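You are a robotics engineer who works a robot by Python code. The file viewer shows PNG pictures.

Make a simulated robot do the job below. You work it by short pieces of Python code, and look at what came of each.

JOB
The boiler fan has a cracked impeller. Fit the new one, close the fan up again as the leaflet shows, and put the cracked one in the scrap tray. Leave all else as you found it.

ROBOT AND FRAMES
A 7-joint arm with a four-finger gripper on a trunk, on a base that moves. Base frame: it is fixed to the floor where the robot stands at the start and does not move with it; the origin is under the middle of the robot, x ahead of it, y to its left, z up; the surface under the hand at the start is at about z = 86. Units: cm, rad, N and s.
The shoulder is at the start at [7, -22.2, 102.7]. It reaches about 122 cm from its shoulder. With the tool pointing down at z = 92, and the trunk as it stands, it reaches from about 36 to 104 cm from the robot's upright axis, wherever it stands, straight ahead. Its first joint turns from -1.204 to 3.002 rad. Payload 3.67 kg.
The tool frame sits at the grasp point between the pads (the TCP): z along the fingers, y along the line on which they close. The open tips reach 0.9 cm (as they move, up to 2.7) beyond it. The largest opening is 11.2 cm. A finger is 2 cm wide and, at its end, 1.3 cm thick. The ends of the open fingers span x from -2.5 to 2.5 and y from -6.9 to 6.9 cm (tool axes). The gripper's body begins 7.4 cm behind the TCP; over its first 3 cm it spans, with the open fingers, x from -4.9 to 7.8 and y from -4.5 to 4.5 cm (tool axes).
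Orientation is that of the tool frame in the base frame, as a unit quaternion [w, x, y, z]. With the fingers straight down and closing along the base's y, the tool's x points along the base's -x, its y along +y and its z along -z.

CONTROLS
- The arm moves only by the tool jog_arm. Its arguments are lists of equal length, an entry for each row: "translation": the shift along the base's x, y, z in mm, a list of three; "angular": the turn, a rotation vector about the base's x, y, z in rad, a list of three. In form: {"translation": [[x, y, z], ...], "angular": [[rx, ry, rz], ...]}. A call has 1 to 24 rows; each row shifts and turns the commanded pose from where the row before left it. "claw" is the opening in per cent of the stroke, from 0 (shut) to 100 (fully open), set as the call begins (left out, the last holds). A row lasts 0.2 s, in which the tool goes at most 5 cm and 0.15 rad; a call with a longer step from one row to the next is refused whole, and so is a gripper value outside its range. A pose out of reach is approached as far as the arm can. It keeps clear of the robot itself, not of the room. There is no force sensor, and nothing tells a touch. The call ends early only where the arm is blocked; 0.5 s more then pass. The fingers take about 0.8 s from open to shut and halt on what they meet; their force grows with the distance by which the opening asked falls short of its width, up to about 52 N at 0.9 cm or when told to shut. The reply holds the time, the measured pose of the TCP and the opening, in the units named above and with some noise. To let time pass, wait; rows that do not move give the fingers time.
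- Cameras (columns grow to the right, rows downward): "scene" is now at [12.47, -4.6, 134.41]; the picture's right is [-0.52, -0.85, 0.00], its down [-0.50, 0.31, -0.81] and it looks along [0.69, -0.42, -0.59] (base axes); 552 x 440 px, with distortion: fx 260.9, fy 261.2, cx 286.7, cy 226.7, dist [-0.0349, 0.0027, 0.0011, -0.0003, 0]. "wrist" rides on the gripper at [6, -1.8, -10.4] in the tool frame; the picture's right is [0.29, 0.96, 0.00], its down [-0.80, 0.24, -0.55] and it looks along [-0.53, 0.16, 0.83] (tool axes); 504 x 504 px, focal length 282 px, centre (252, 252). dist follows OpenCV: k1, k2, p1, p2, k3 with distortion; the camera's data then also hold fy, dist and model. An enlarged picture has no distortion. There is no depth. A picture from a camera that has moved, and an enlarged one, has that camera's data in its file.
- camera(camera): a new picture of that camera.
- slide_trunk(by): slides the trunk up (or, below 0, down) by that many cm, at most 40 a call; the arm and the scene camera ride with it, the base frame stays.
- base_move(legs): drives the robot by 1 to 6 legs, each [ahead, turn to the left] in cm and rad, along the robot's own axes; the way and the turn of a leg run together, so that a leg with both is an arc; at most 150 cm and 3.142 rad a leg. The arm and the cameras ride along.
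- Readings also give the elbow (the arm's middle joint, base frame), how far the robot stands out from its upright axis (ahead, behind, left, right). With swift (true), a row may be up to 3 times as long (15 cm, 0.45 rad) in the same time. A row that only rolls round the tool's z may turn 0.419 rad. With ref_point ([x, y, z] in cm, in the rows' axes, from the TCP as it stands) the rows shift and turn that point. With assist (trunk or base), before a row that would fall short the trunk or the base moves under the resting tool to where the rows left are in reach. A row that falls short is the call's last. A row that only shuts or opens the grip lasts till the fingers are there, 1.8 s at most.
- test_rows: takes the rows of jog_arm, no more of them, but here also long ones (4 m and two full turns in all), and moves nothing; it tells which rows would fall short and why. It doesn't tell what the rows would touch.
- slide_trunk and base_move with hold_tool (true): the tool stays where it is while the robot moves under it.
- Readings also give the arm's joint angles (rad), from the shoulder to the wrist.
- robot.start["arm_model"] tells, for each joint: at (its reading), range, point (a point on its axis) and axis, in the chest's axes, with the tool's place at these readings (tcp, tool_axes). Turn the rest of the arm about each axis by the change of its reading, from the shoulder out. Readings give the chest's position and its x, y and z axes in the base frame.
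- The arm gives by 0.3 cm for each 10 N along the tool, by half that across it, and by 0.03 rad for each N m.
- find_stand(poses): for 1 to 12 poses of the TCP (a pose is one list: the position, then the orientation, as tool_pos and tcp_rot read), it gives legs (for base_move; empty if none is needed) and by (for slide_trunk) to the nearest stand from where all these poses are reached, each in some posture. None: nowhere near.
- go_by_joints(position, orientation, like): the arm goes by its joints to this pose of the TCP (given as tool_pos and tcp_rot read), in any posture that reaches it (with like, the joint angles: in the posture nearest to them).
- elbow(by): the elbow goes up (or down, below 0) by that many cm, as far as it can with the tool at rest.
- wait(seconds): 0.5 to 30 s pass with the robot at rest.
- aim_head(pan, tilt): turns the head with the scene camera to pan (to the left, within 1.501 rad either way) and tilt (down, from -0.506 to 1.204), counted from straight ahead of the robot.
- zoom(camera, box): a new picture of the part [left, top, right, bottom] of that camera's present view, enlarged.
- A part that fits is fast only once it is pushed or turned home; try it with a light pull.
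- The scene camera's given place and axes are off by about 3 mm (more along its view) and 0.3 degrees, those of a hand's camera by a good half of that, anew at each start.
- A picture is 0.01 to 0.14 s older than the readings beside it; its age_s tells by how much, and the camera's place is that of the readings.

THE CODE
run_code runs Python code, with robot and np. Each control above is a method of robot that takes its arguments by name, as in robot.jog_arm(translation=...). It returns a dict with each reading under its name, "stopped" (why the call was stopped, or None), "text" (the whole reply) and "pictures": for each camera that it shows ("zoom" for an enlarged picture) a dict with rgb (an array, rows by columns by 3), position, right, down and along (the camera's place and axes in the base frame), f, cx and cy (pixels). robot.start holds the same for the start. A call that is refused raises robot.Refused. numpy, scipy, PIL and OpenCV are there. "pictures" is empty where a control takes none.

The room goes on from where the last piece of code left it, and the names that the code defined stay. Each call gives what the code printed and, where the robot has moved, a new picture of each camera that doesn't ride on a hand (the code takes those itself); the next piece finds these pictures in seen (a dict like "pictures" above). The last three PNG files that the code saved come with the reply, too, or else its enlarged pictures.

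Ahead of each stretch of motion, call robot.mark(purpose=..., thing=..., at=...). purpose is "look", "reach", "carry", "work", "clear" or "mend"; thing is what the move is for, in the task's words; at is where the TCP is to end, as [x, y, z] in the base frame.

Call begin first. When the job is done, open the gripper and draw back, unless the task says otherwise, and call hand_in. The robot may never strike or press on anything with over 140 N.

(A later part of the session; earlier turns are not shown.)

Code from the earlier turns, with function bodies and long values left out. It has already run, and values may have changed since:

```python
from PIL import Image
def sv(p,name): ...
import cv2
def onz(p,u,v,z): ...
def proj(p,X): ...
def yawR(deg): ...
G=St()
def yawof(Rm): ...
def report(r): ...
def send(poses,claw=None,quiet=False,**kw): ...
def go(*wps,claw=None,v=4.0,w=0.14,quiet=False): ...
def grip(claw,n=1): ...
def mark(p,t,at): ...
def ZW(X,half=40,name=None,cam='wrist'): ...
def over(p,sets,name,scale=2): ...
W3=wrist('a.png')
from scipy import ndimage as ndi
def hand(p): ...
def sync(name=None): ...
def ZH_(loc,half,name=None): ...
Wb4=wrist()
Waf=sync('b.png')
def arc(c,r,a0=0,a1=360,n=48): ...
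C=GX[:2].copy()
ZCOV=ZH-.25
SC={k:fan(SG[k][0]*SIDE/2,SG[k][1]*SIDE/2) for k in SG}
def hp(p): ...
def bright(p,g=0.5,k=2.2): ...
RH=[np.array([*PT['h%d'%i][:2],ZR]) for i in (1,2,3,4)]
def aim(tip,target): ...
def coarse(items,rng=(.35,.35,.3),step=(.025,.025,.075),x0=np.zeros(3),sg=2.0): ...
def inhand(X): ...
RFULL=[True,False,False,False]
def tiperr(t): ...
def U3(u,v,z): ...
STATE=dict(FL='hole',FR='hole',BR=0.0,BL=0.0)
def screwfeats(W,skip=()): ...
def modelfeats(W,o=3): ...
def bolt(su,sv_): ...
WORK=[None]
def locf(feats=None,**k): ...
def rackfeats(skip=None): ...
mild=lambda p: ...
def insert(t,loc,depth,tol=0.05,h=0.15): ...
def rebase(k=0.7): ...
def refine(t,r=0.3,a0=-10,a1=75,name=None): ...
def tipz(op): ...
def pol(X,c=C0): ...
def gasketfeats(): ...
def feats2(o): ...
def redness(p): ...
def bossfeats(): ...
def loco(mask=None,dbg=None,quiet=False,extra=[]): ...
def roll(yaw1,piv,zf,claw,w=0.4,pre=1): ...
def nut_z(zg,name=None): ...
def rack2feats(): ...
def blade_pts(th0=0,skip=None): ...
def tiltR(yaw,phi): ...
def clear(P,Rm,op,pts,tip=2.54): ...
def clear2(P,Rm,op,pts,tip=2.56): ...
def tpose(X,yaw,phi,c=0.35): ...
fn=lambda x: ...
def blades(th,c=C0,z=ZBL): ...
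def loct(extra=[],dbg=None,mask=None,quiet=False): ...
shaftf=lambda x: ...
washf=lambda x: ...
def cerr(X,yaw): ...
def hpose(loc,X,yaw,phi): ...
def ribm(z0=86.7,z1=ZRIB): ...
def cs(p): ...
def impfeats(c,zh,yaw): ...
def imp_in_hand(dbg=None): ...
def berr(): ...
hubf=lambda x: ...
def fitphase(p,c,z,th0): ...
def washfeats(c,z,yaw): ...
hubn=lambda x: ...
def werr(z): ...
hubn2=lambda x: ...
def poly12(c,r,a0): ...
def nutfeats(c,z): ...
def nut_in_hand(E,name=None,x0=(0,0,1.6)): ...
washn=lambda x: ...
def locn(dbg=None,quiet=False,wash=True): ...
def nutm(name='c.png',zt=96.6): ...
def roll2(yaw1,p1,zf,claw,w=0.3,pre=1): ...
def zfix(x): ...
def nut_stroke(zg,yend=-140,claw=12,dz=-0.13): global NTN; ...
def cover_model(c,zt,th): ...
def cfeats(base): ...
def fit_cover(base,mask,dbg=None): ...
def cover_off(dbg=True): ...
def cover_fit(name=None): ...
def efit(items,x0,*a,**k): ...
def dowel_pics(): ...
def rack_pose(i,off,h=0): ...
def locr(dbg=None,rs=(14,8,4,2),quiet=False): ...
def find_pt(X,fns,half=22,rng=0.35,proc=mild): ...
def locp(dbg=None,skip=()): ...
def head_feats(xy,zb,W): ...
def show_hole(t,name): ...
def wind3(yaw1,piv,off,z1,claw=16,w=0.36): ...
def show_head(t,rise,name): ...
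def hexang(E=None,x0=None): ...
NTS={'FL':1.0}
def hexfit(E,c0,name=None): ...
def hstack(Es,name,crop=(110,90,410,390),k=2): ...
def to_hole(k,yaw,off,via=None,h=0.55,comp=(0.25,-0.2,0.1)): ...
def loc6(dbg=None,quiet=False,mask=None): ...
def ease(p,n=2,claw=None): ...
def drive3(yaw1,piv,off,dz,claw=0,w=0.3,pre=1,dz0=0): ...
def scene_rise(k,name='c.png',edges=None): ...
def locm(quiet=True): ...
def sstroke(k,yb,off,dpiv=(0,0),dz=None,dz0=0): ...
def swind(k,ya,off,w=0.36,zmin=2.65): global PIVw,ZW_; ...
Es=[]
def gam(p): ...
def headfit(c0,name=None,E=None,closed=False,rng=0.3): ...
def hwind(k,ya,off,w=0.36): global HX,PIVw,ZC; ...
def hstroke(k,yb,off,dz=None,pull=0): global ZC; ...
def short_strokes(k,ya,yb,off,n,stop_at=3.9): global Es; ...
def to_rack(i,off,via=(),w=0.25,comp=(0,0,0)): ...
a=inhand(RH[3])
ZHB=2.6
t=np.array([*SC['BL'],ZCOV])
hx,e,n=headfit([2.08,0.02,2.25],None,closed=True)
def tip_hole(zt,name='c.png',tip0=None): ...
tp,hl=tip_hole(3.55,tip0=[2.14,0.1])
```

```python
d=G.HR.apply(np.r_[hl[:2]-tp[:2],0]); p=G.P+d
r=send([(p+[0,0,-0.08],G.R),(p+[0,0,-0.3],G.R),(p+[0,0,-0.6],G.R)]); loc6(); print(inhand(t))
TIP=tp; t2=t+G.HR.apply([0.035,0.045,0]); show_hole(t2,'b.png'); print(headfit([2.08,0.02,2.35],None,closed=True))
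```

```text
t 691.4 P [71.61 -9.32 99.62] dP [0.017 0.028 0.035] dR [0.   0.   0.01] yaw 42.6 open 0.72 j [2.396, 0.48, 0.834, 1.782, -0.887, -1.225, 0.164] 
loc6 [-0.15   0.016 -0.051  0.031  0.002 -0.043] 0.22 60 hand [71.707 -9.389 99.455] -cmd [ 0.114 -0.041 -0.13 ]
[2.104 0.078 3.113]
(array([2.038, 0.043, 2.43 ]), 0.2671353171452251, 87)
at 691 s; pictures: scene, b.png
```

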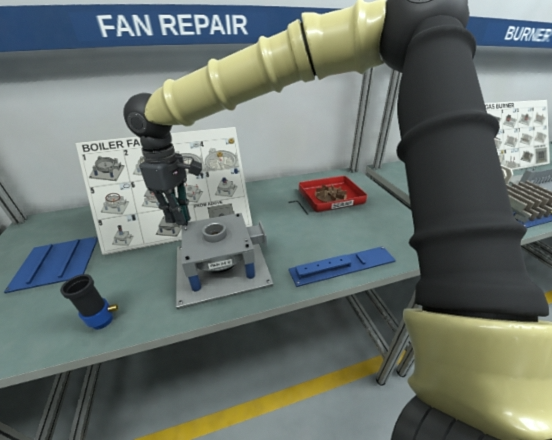

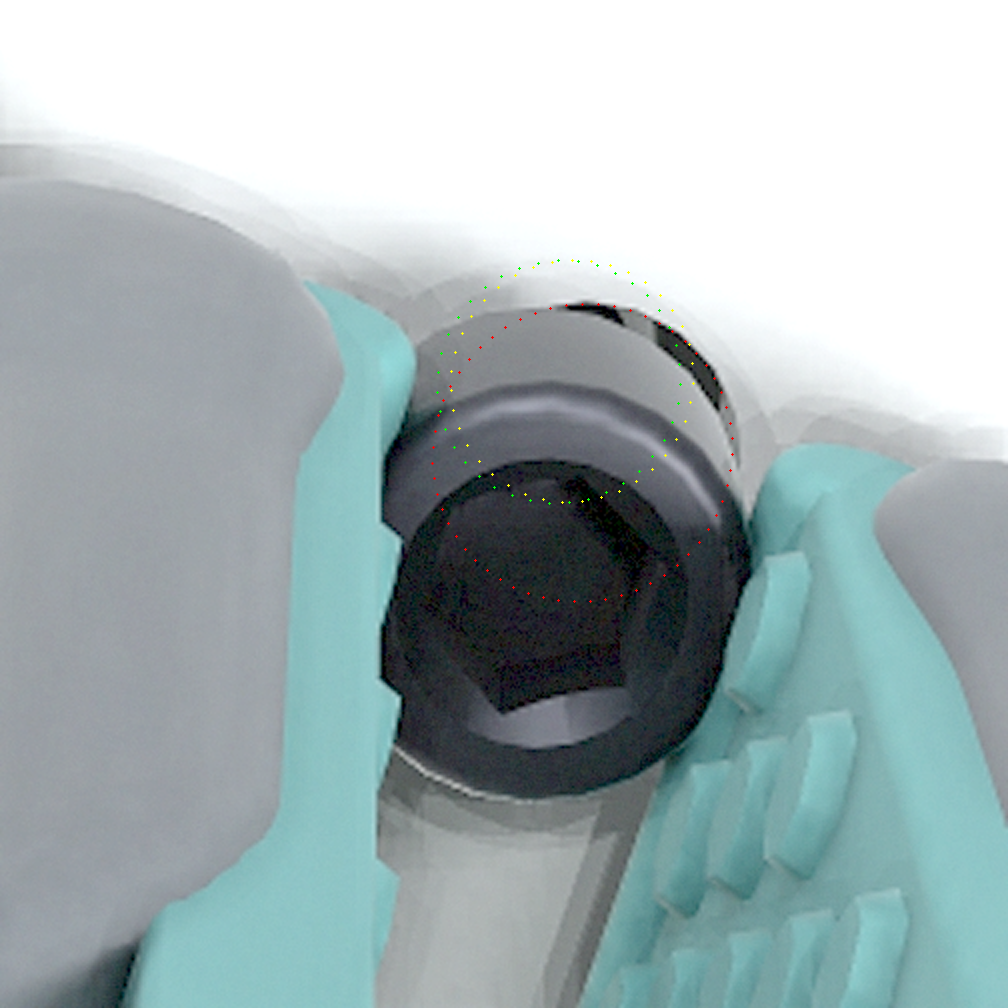

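```python
mark('work','cover screw',[*SC['BL'],99.0]); NTS['BL']=0
c0=(G.P+G.R.apply([2.1,0,0]))[:2]; print(c0-SC['BL'])
r=drive3(-81,c0,2.1,-0.04,pre=0,dz0=-0.13); report(r); NTS['BL']+=123/360
print(headfit([2.05,0.03,2.35],'a.png',closed=True)); locm(); print(inhand(t))
PIVw=c0.copy(); ZC=G.P[2]-0.1; HZ=2.2
r,e=hwind('BL',42.5,2.0); headfit(HX,'b.png');
```

```text
[-0.064 -0.024]
t 693.6 P [ 70.34 -12.85  99.21] dP [-0.02  -0.023 -0.205] dR [-0.003  0.005 -0.001] yaw -81.1 open 0.72 j [2.655, 0.215, 0.38, 1.829, -0.436, -0.965, 1.93] 
(array([2.104, 0.026, 2.334]), 0.24457025024038212, 87)
[ 2.283 -0.03   2.844]
  wound: head [1.973 0.106 2.274] 0.33 cover [2.02  0.101 2.816] cover-head 0.54 read z 99.22
at 696 s; pictures: scene, a.png, b.png
```

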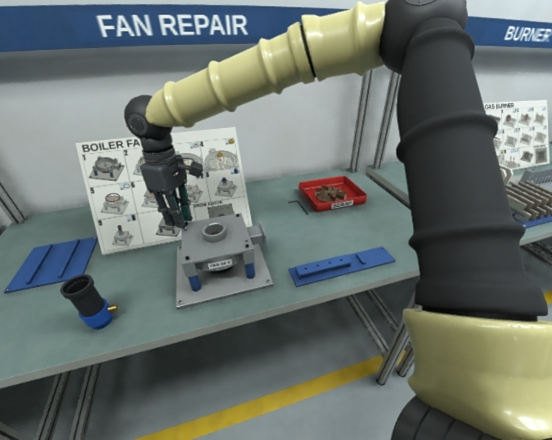

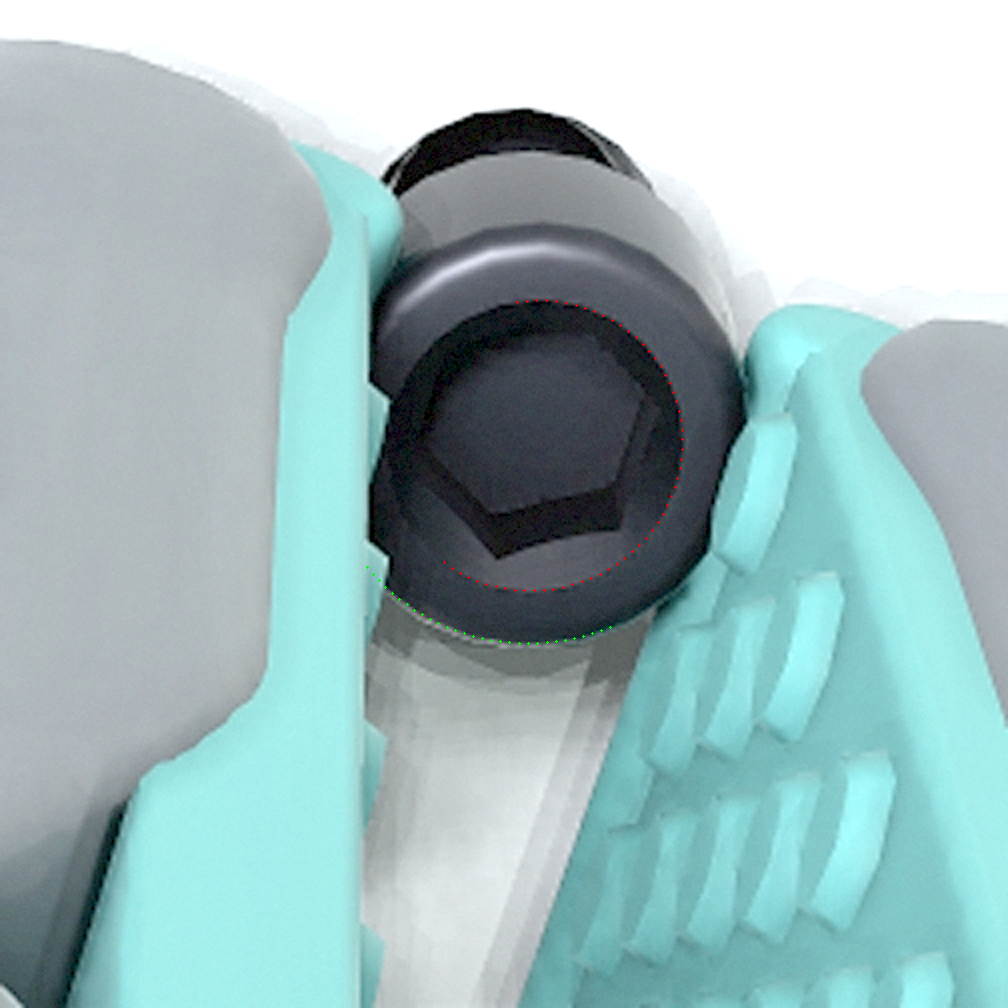

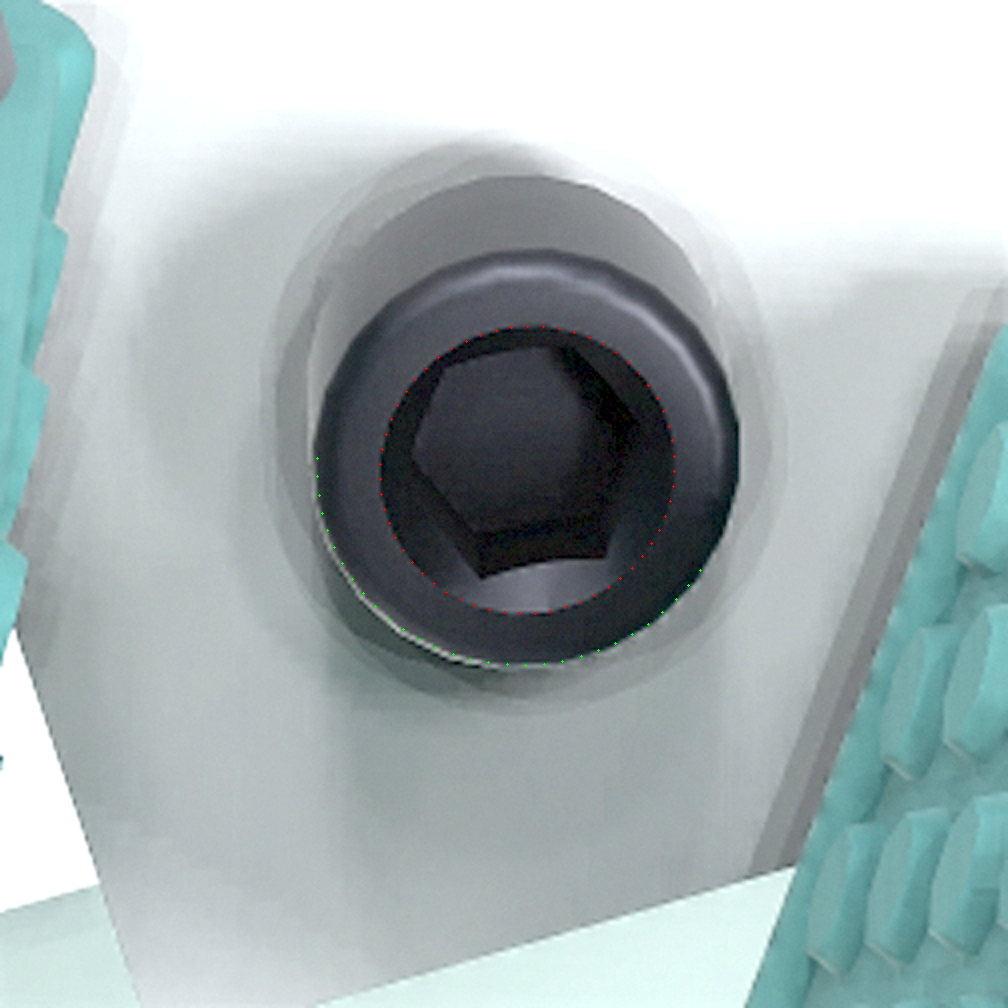

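```python
def hwind(k,ya,off,w=0.36):
    global PIVw,ZC,HX,UP
    r=wind3(ya,PIVw,off,ZC,w=w); locm(); a=inhand(np.array([*SC[k],ZCOV]))
    HX,e,n=headfit([a[0]-0.05,a[1],2.25]); d=G.HR.apply(HX-[off-0.04,0.025,HX[2]])
    UP=max(HZ-HX[2],2.57-a[2]); PIVw=PIVw+0.4*d[:2]; ZC+=0.7*UP
    print('  wound: head',HX,round(e,2),'cover',a,'cover-head %.2f'%(a[2]-HX[2]),'read z',r['tool_pos'][2]); return r,e
def hstroke(k,yb,off,dz=None,pull=0):
    global ZC
    d=(G.Y-yb)/360
    if HX[0]>2.25 or abs(HX[1])>0.3: print('off'); return None
    if HX[2]>2.3 and UP<-0.04: ease(G.P+[0,0,UP],1,16); print('  lowered')
    o=min(HX[0]+0.04,2.15); pivd=(G.P+G.R.apply([o,0,0]))[:2]
    r=drive3(yb,pivd,o,-0.08*d+pull,pre=1); NTS[k]+=d; ZC-=0.08*d*(NTS[k]<2.5)
    print(k,'turns %.2f'%NTS[k],'open',r['opening'],'read z',r['tool_pos'][2],r['stopped']); return r
UP=HZ-HX[2]
r=hstroke('BL',-81,2.0)
if r and r['opening']>0.6: print(short_strokes('BL',42.5,-81,2.0,4)); hstack(Es,'a.png',k=1.5)
```

```text
BL turns 0.68 open 0.73 read z 99.29 None
  wound: head [1.883 0.094 2.204] 0.32 cover [1.938 0.098 2.714] cover-head 0.51 read z 99.06
BL turns 1.03 open 0.86 read z 98.9 None
  wound: head [2.019 0.136 2.386] 0.27 cover [2.068 0.139 2.867] cover-head 0.48 read z 99.32
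  lowered
BL turns 1.37 open 0.71 read z 99.12 None
  wound: head [1.874 0.026 2.213] 0.25 cover [1.925 0.037 2.671] cover-head 0.46 read z 99.1
BL turns 1.71 open 0.86 read z 99.08 None
  wound: head [2.043 0.034 2.216] 0.29 cover [2.092 0.038 2.647] cover-head 0.43 read z 99.06
BL turns 2.06 open 0.73 read z 99.22 None
more
at 719 s; pictures: scene, a.png
```

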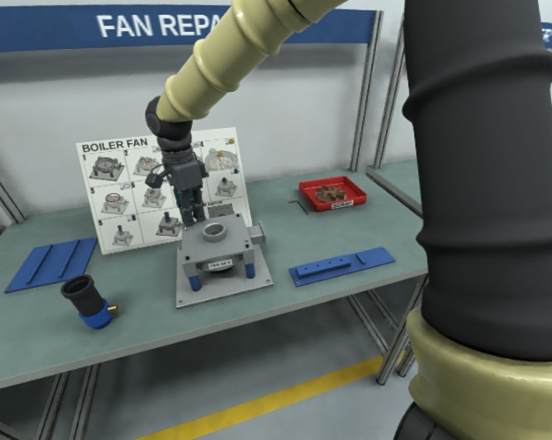

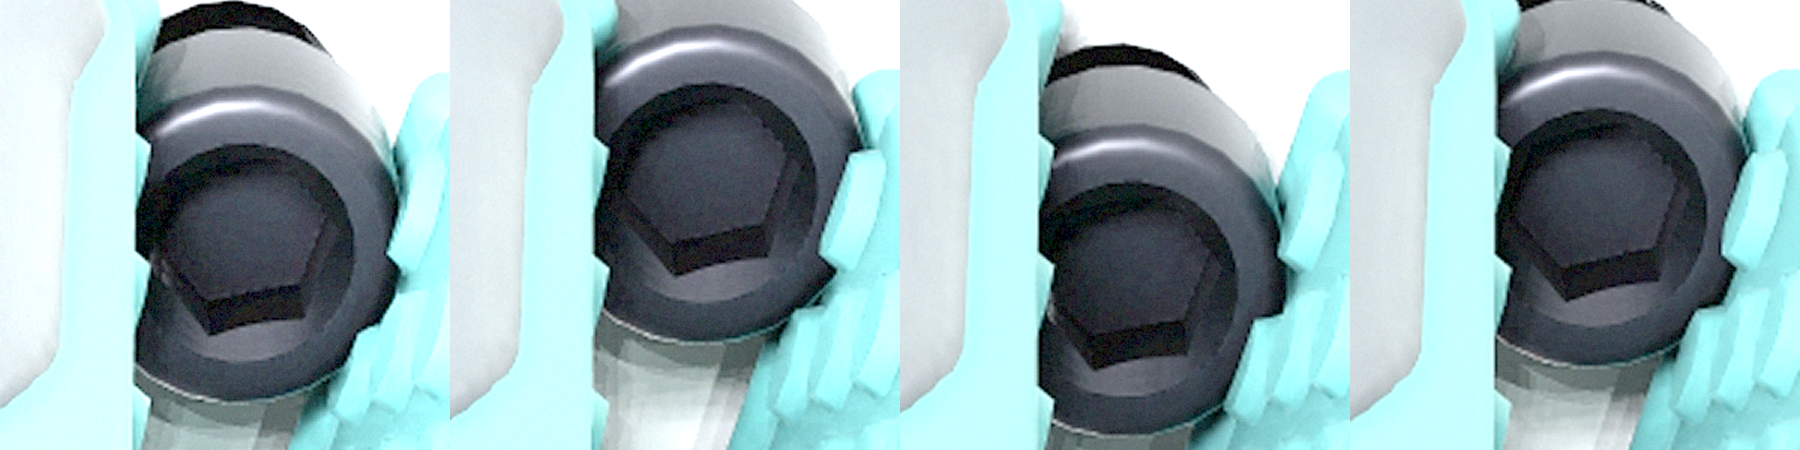

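```python
print(short_strokes('BL',42.5,-81,2.0,6,stop_at=4.0)); hstack(Es[-4:],'a.png',k=1.5)
```

```text
wound: head [1.946 0.143 2.173] 0.31 cover [2.    0.144 2.574] cover-head 0.40 read z 99.12
BL turns 2.40 open 0.81 read z 99.01 None
  wound: head [ 1.983 -0.019  2.248] 0.26 cover [ 2.037 -0.013  2.619] cover-head 0.37 read z 99.01
BL turns 2.74 open 0.71 read z 99.23 None
  wound: head [1.956 0.065 2.264] 0.27 cover [2.013 0.061 2.607] cover-head 0.34 read z 99.2
BL turns 3.09 open 0.72 read z 99.16 None
  wound: head [ 1.937 -0.106  2.297] 0.25 cover [ 1.996 -0.102  2.606] cover-head 0.31 read z 99.13
BL turns 3.43 open 0.75 read z 99.06 None
  wound: head [2.004 0.138 2.382] 0.23 cover [2.063 0.139 2.655] cover-head 0.27 read z 99.16
  lowered
BL turns 3.77 open 0.71 read z 98.93 None
  wound: head [ 1.962 -0.008  2.325] 0.31 cover [ 2.017 -0.008  2.593] cover-head 0.27 read z 98.9
BL turns 4.12 open 0.73 read z 99.11 None
near
at 749 s; pictures: scene, a.png
```

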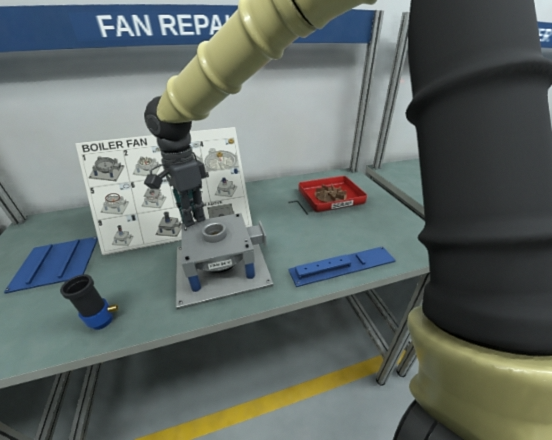

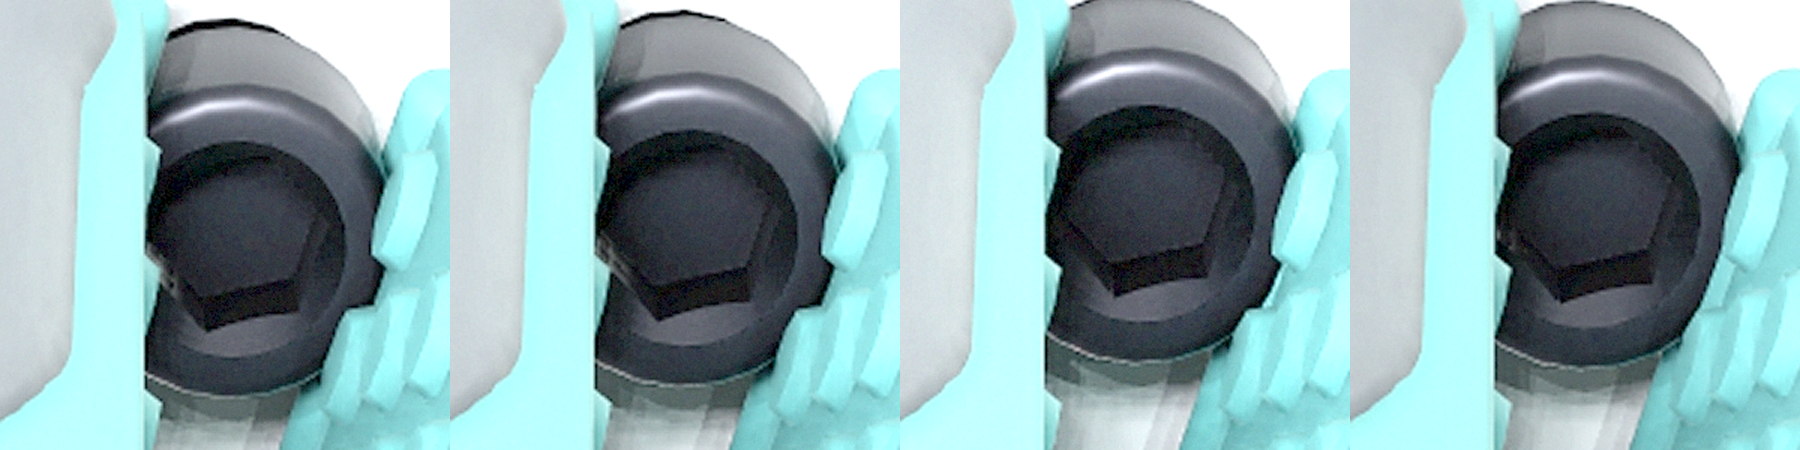

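```python
ZC-=0.03
r,e=hwind('BL',42.5,2.0); E2=ZH_([2.0,0,2.3],21)
r=hstroke('BL',-37.5,2.0); E3=ZH_([2.0,0,2.3],21)
hstack([E2,E3],'a.png')
```

```text
wound: head [ 1.91  -0.051  2.424] 0.25 cover [ 1.963 -0.044  2.666] cover-head 0.24 read z 99.02
  lowered
BL turns 4.34 open 0.85 read z 98.98 None
at 754 s; pictures: scene, a.png
```

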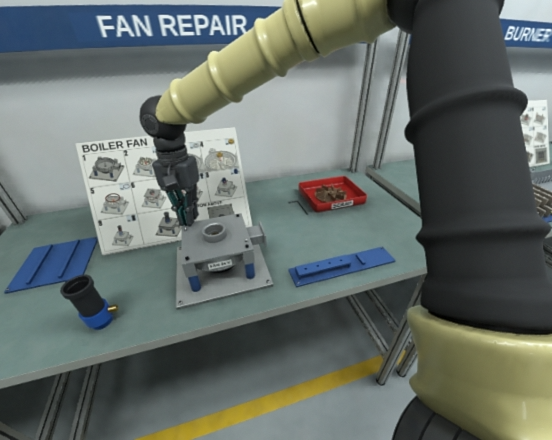

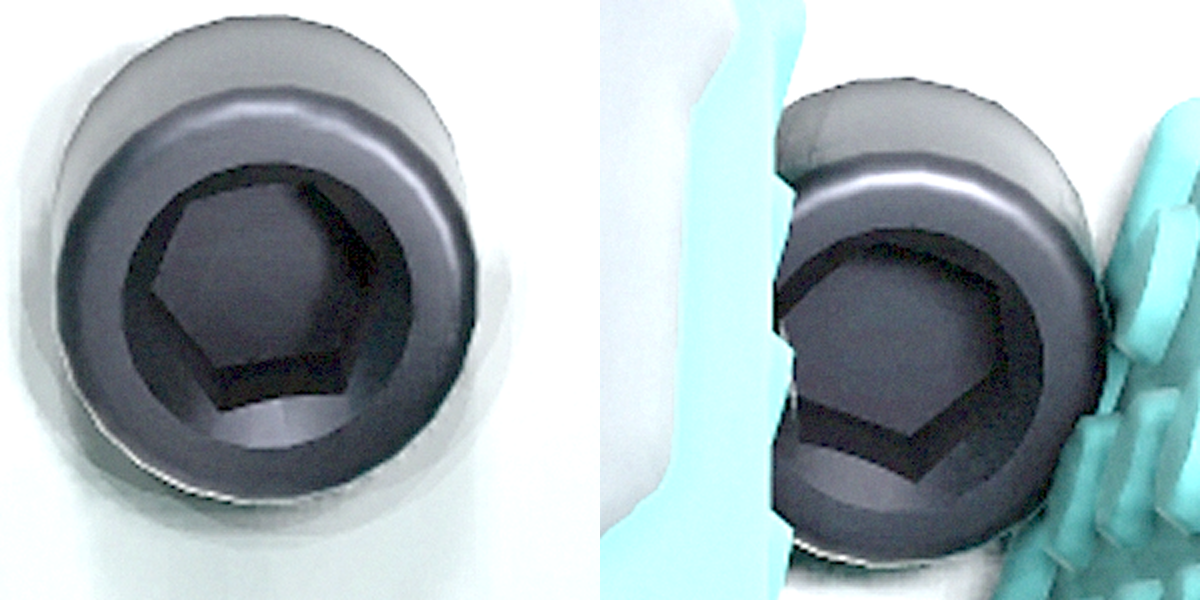

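```python
E2=E3; HX=np.array([1.88,0,2.25])
r=hstroke('BL',-57.5,2.0,pull=0.15); E3=ZH_([2.0,0,2.3],21); locm(); print(inhand(t))
hstack([E2,E3],'a.png')
b=ZW([59.93,11.92,92],42,'b.png',cam='scene')
```

```text
BL turns 4.39 open 0.8 read z 99.1 None
[ 1.924 -0.028  2.64 ]
at 756 s; pictures: scene, a.png, b.png
```

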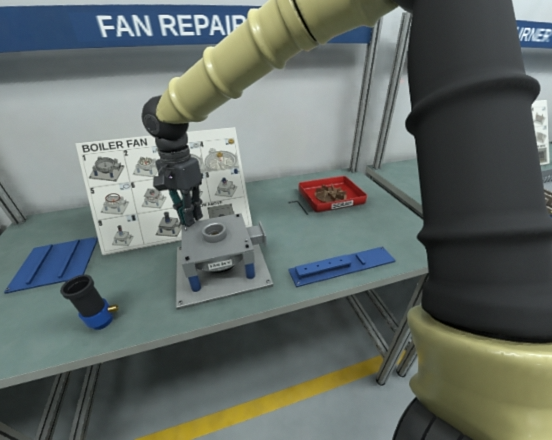

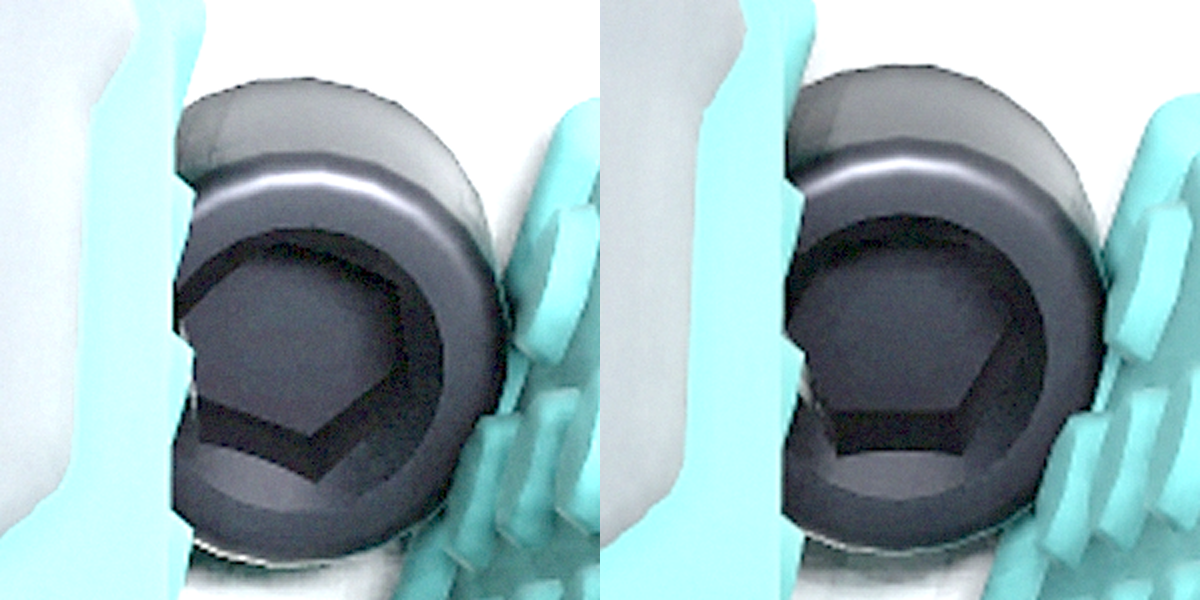

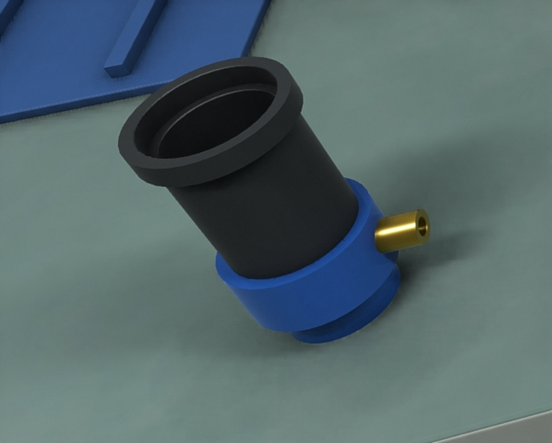

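```python
STATE['BL']=0.0; WORK[0]=None
SP=cs(b)
def vis_arcs(c,z,r,cam,a0,a1,n=30):
    a=np.degrees(np.arctan2(cam[1]-c[1],cam[0]-c[0])); return arc(np.array([c[0],c[1],z]),r,a+a0,a+a1,n)
cam=SP['position']
def pm(x):
    c=x[:2]
    return [(vis_arcs(c,x[2],x[3],cam,100,260),0),(vis_arcs(c,x[4],x[3],cam,-70,70),0),(vis_arcs(c,x[5],x[6],cam,-70,60),0),(vis_arcs(c,x[7],x[6],cam,-70,50),0),(vis_arcs(c,86.1,2.0,cam,-30,60),0),(vis_arcs(c,x[5],x[8],cam,-70,60),0)]
x0=[59.93,11.92,97.9,2.65,96.9,90.4,2.7,87.9,2.25]
over(SP,[X for X,_ in pm(np.array(x0))],'a.png')
sv(Waf,'b.png'); sv(Wb4,'c.png')
```

```text
at 756 s; pictures: a.png, b.png, c.png
```

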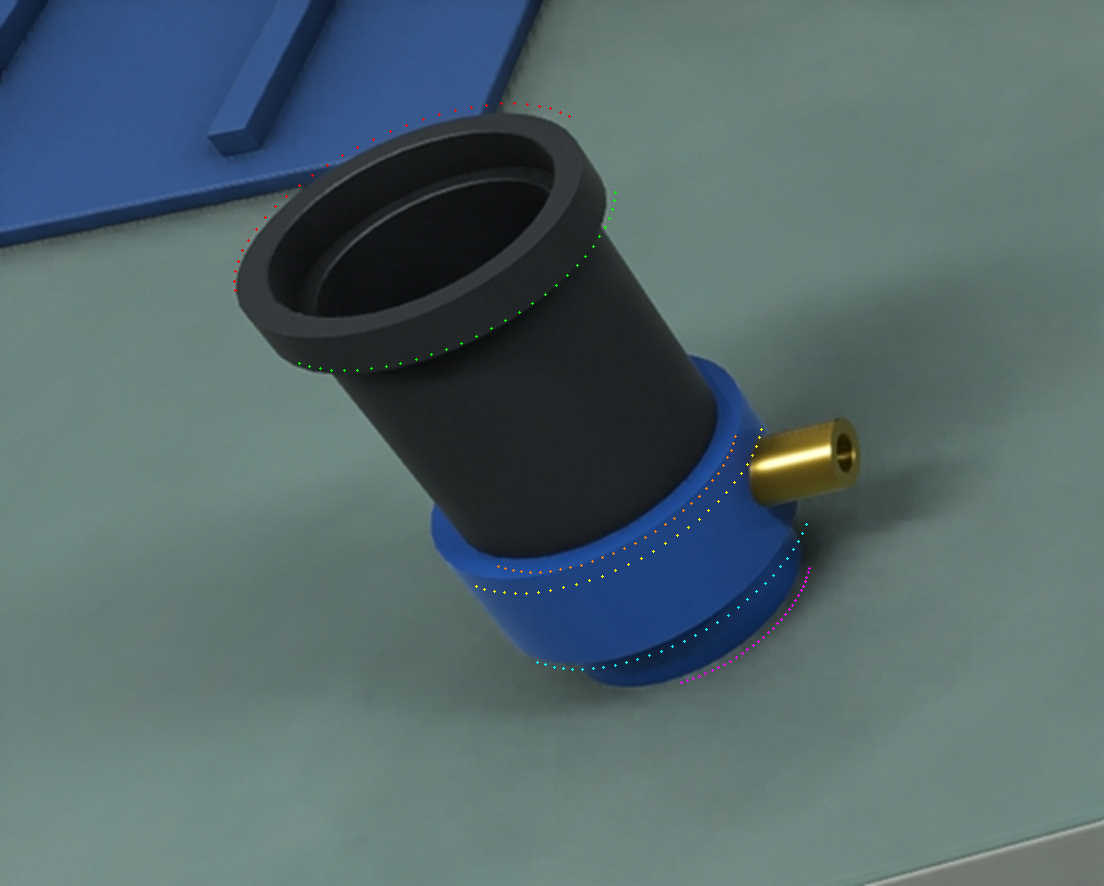

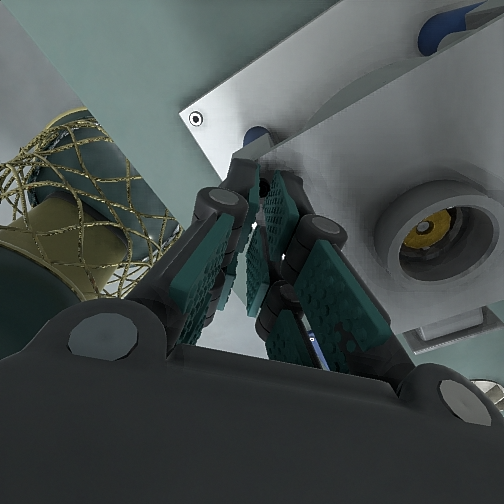

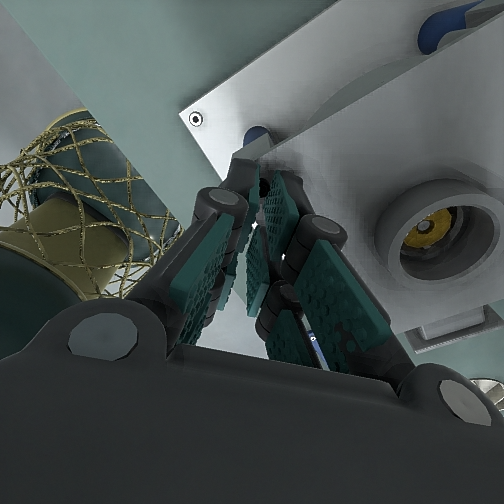

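```python
xp,e,n=efit([(SP,pm)],[59.93,12.0,97.75,2.6,96.85,90.8,2.65,88.0,2.2],rs=(10,6,3,2),dbg=['a.png'],minG=0.8,prior=lambda x:[(x[8]-2.2)/.3]); print(xp,e,n)
ims=[cv2.resize(globals()[k]['rgb'],(400,330)) for k in ['Sa','Sp','Sv','Fa','Fb','Fc','W2','W3','W4']]
Image.fromarray(np.vstack([np.hstack(ims[i:i+3]) for i in (0,3,6)])).save('b.png')
```

```text
[60.103 12.094 97.645  2.58  96.628 90.661  2.201 87.41   2.199] 0.07014942876990866 173
at 756 s; pictures: a.png, b.png
```

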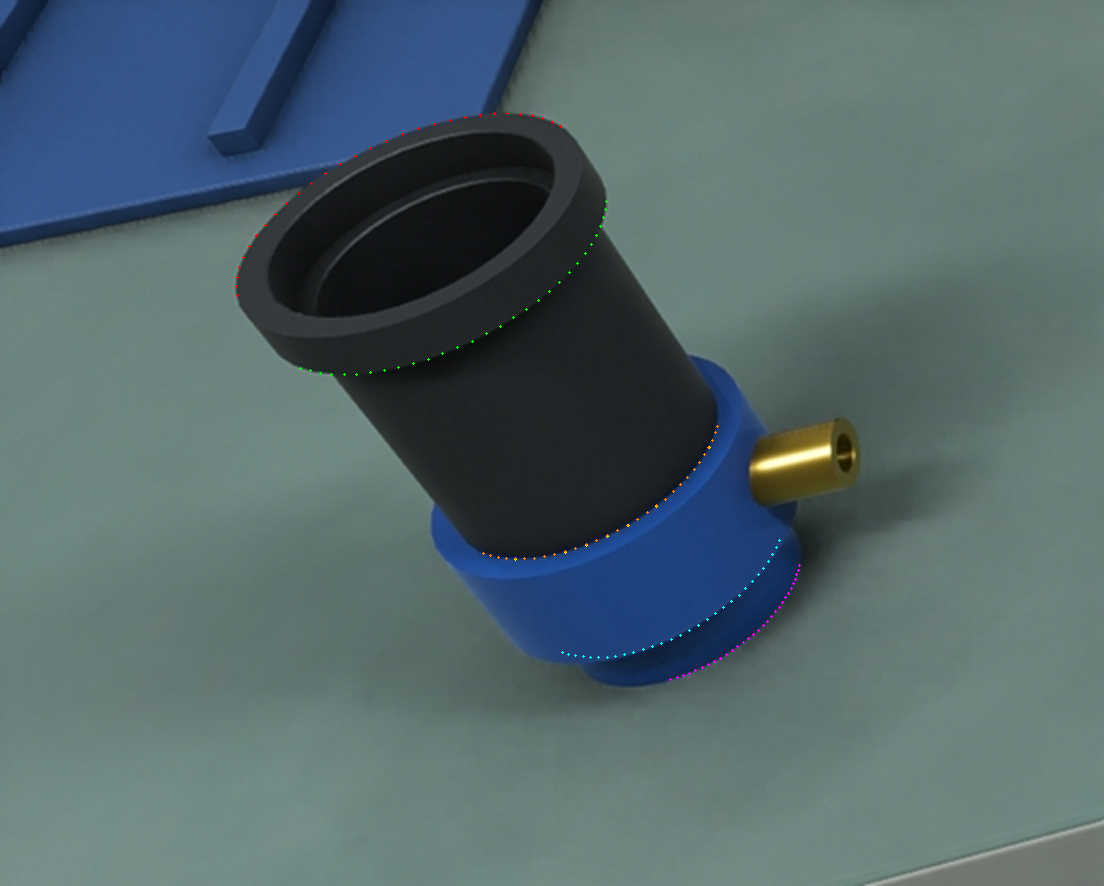

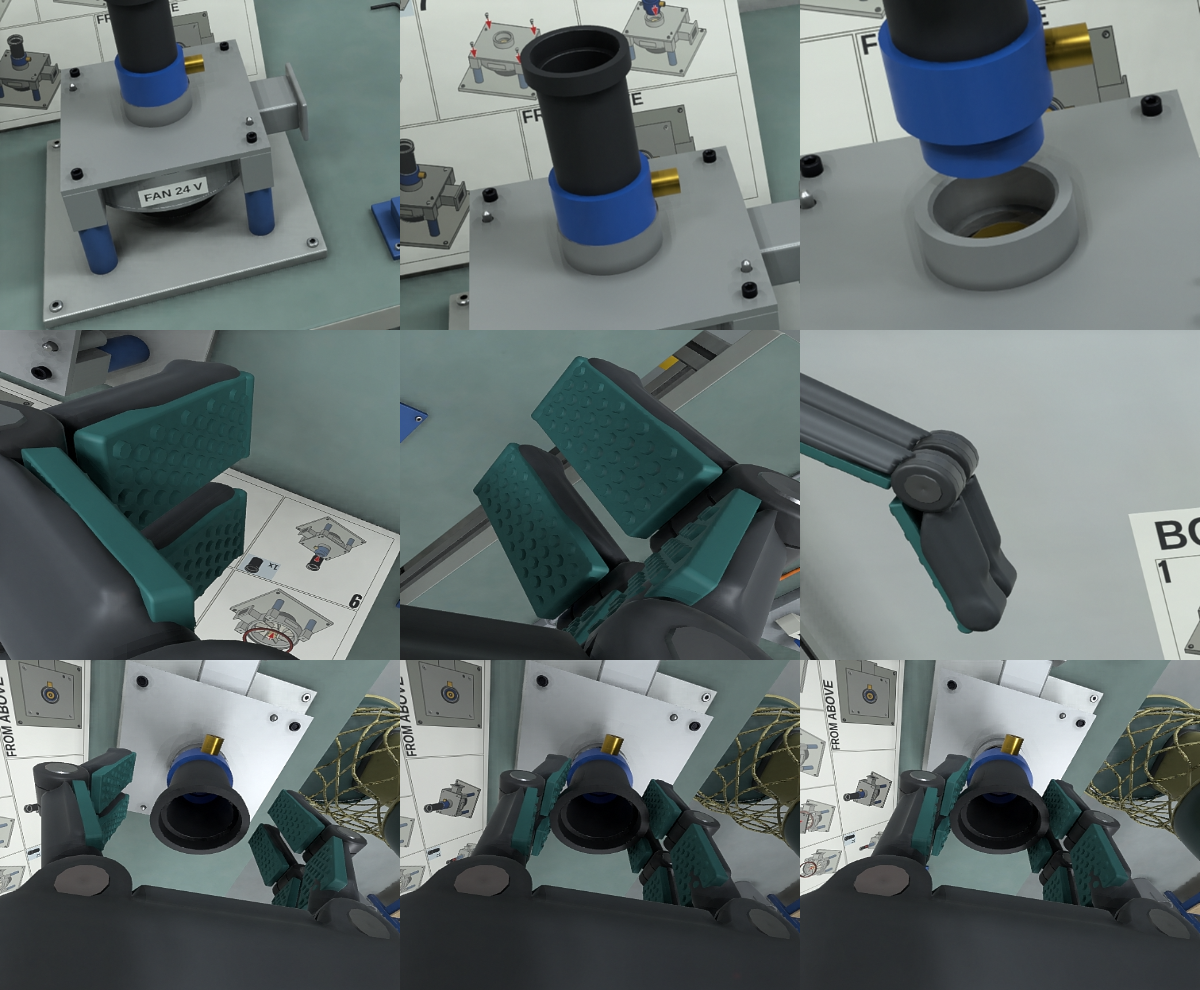

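```python
p0=G.P.copy()
mark('clear','cover screw',[p0[0],p0[1],101.7])
r=send([(p0,G.R),(p0+[0,0,1.0],G.R),(p0+[0,0,2.6],G.R)],16,True)
PP=np.array([60.05,12.05])
mark('reach','pipe with venturi',[*PP,97.05])
p1=G.P.copy()
r=go((np.r_[p1[:2]*.5+PP*.5,103.0],yawR(12)),(np.r_[p1[:2]*.06+PP*.94,102.4],yawR(72)),(np.r_[PP-[0.1,-0.05],100.6],yawR(76.5)),claw=72); G.Y=76.5
W=sync('w.png')
```

```text
t 762.2 P [ 60.01  11.94 100.85] dP [ 0.06 -0.16  0.25] dR [ 0.001 -0.004  0.003] yaw 76.7 open 8.09 j [2.283, 0.267, 1.183, 1.848, -0.935, -1.269, 0.007] 
hand [ 60.007  12.154 100.714] -cmd [0.057 0.054 0.114] -read [-0.003  0.214 -0.136] dR [ 0.002 -0.005  0.003]
at 762 s; pictures: scene, w.png
```

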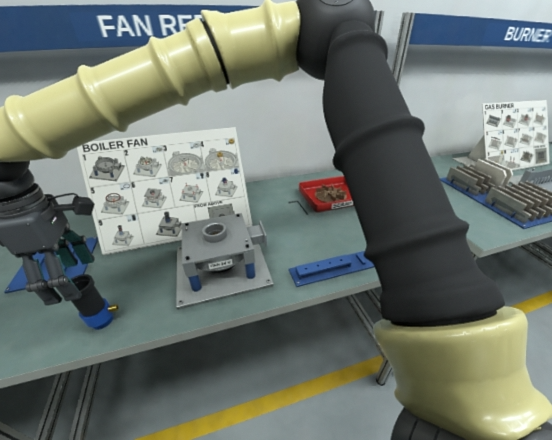

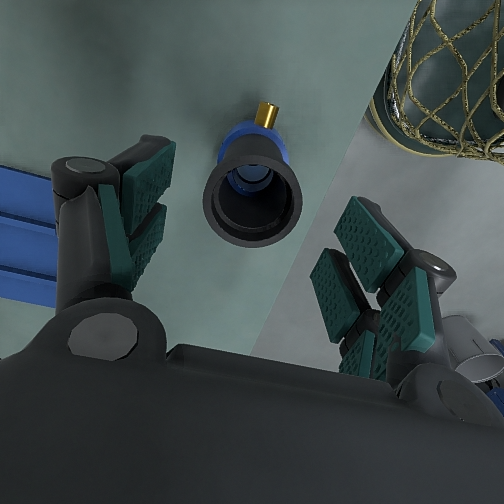

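```python
def gam2(p,top=110):
    q=dict(p); q['rgb']=(255*np.clip(p['rgb']/top,0,1)**0.7).astype(np.uint8); return q
RF=2.59
def flange_fit(p,x0,name=None,closed=False):
    h=gam2(hp(p))
    def fn(x):
        c=np.array(x[:3]); L=[(arc(c,RF,130 if closed else 95,230 if closed else 265,40),0),(arc(c,x[3],0,360,90),0)]
        return L
    t=coarse([(h,lambda t:fn([t[0],t[1],x0[2],2.08]))],(.3,.3),(.02,.02),x0=np.array(x0[:2],float),sg=1.5)
    x,e,n=efit([(h,fn)],[t[0],t[1],x0[2],2.08],rs=(6,4,3,2),dbg=[name],minG=0.8); print('flange',x,round(e,2),n); return x
E=ZH_([0,0,3.0],90); xf=flange_fit(E,[0,0,3.0],'a.png'); print(G.H+G.HR.apply(xf[:3]))
x3=flange_fit(W3,[0,0,-0.7],'b.png',closed=True); print(hand(W3)[0],yawof(hand(W3)[1]))
def stub(p,zs):
    """tip of the brass stub in the hand, from its colour"""
    h=hp(p); im=h['rgb'].astype(int); m=(im[...,0]-im[...,2]>25)&(im[...,0]>45); m=ndi.binary_closing(m,iterations=2)
    lab,n=ndi.label(m); u0,v0=proj(h,np.array([[3.5,0,zs]]))[0]
    best=max(range(1,n+1),key=lambda i:(lab==i).sum()*(np.hypot(*(np.array(ndi.center_of_mass(lab==i))-[v0,u0]))<0.08*h['f']))
    v,u=ndi.center_of_mass(ndi.binary_fill_holes(lab==best)); return onz(h,(u,v),zs)
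```

```text
flange [ 0.157 -0.038  3.098  2.144] 0.35 123
[60.024 11.998 97.616]
flange [-0.069 -0.034 -0.698  2.128] 0.23 126
[ 62.357 -15.583 107.343] 76.41030275351
at 762 s; pictures: a.png, b.png
```

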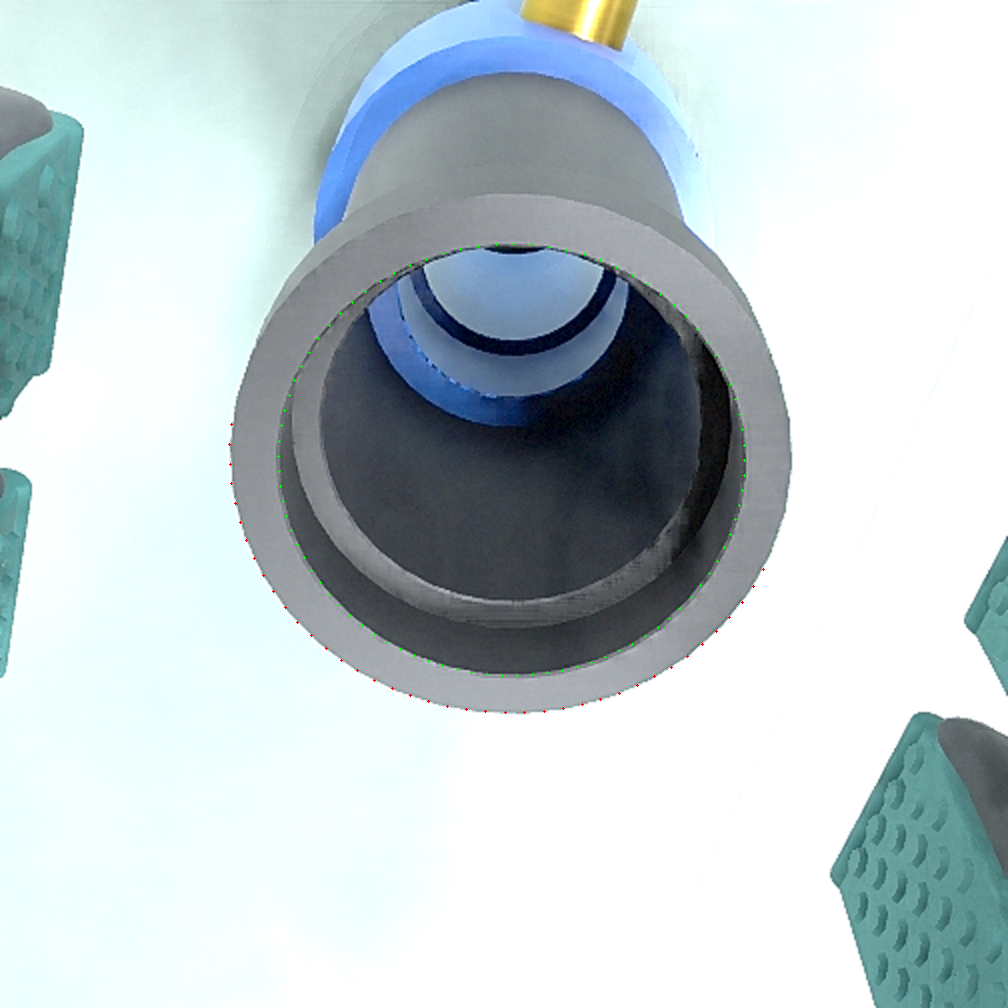

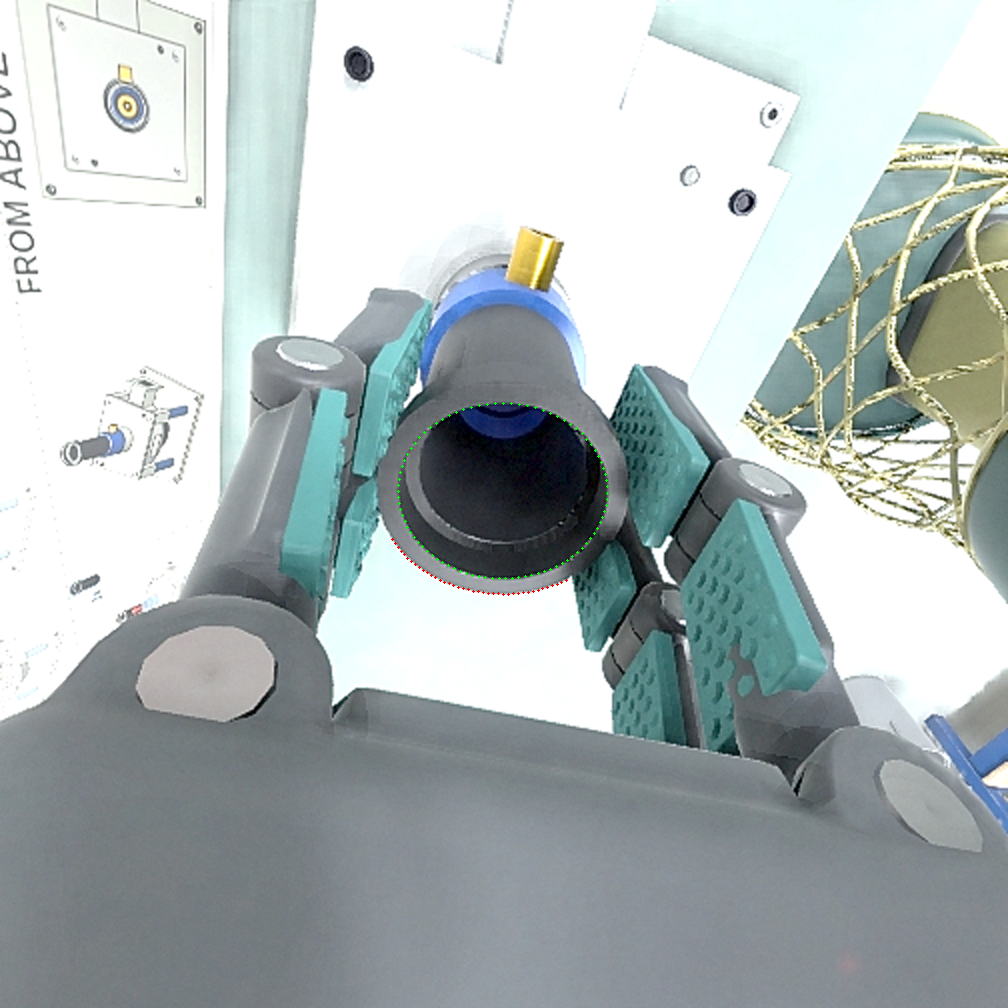

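```python
X=G.H+G.HR.apply(xf[:3]); tg=aim([-0.03,-0.02,-0.7],X)
r=go((tg+[0,0,1.8],None),(tg,None),v=1.6,claw=62)
W=sync('w.png'); E=ZH_([0,0,-0.7],100); xf=flange_fit(E,[0,0,-0.7],None,closed=True)
```

```text
t 763.2 P [60.03 11.83 96.99] dP [ 0.086 -0.09   0.188] dR [ 0.004 -0.005 -0.005] yaw 76.2 open 6.96 j [2.253, 0.264, 1.154, 1.878, -0.976, -1.218, 0.037] 
hand [60.154 11.86  97.162] -cmd [ 0.209 -0.06   0.361] -read [0.124 0.03  0.172] dR [ 0.003 -0.006 -0.008]
flange [-0.149  0.065 -0.475  2.127] 0.25 125
at 763 s; pictures: scene, w.png
```

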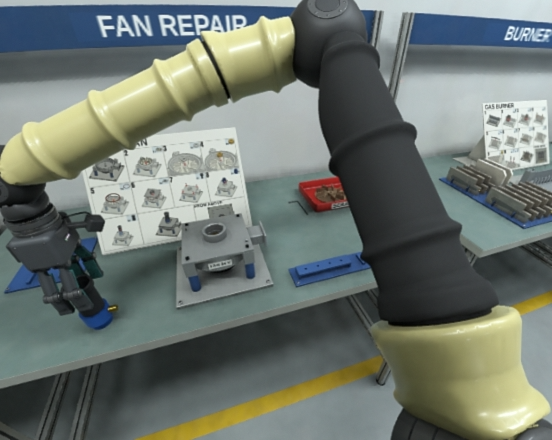

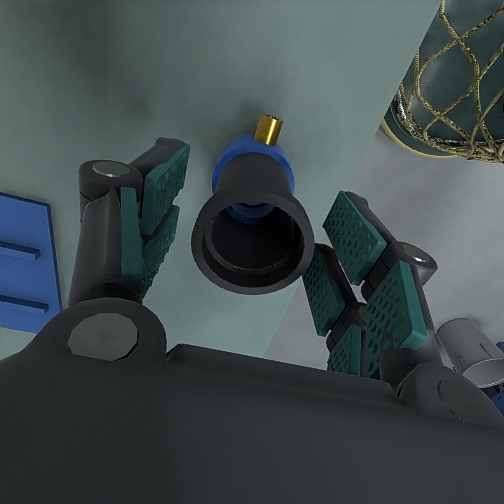

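```python
r=grip(36,1)
W=sync('w.png'); E=ZH_([0,0,-0.7],100); xf=flange_fit(E,[0,0,-0.5],None,closed=True)
for p in (W3,W): print(stub(p,8.1+(0.2 if p is W else 0)) if False else '')
sv(W3,'a.png')
b=ZW([*PP,92],50,'b.png',cam='scene')
```

```text
t 764.1 P [60.   11.81 96.99] dP [ 0.056 -0.11   0.188] dR [ 0.002 -0.009 -0.005] yaw 76.2 open 4.83 j [2.255, 0.262, 1.152, 1.88, -0.977, -1.216, 0.04] 
hand [60.11  11.732 97.149] -cmd [ 0.166 -0.188  0.348] -read [ 0.11  -0.078  0.159] dR [ 0.004 -0.008 -0.006]
flange [-0.173 -0.005 -0.532  2.128] 0.26 124
at 764 s; pictures: scene, w.png, a.png, b.png
```

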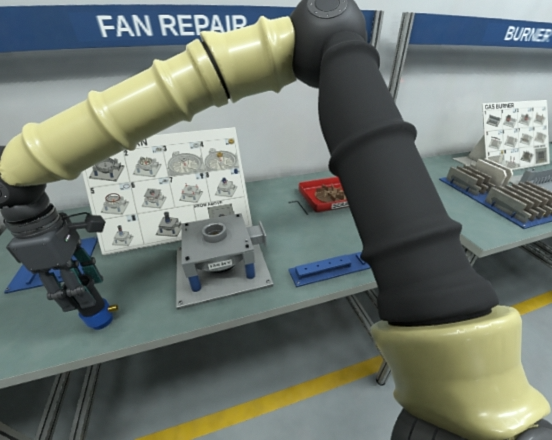

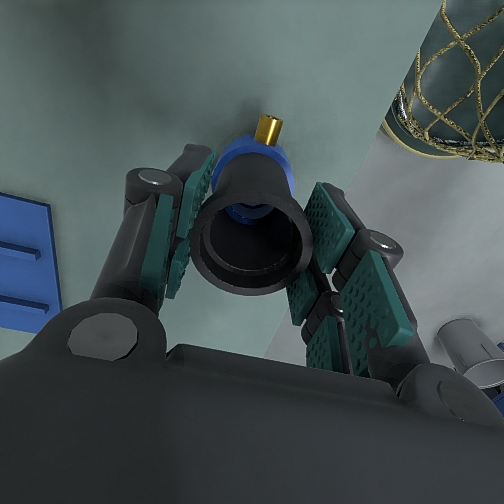

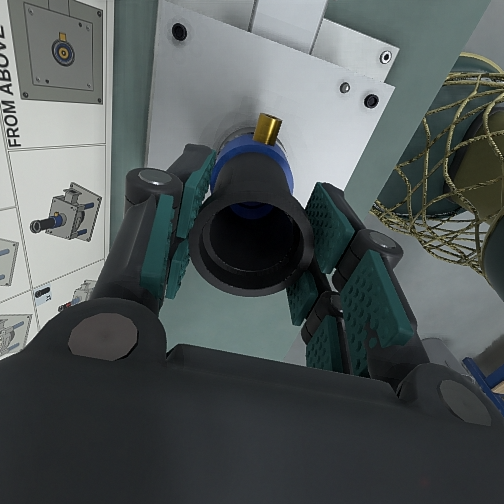

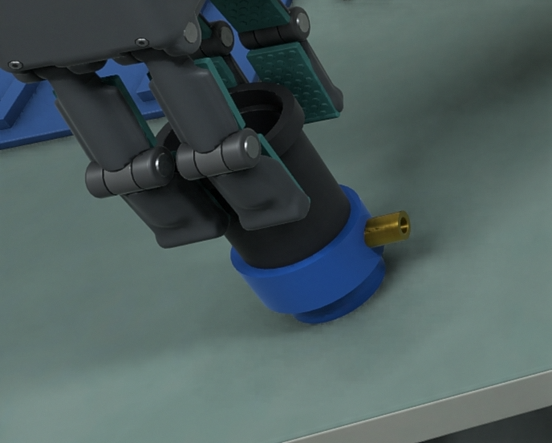

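```python
mark('carry','pipe with venturi',[62.38,-15.43,107.5])
p0=G.P.copy(); cc=C+np.array([-0.1,0.0])
r=go((p0+[0,0,3.5],None),((60.3,7.5,107.5),None),((61.2,-2,111.3),None),(np.r_[cc+[-0.1,1.5],111.3],None),(np.r_[cc,110.6],None),(np.r_[cc,109.55],None),v=3.5)
W=sync('w.png')
S=ZW([*C,99.5],24,'b.png',cam='scene')
E=ZH_([1.5,0,10],50,'a.png')
```

```text
t 766.9 P [ 62.29 -15.56 109.63] dP [ 0.01  -0.129  0.08 ] dR [-0.    -0.003 -0.005] yaw 76.2 open 4.83 j [2.412, 0.75, 1.121, 1.934, -0.965, -1.532, -0.298] 
hand [ 62.34  -15.535 109.804] -cmd [ 0.059 -0.104  0.254] -read [0.05  0.025 0.174] dR [ 0.001 -0.003 -0.006]
at 767 s; pictures: scene, w.png, b.png, a.png
```

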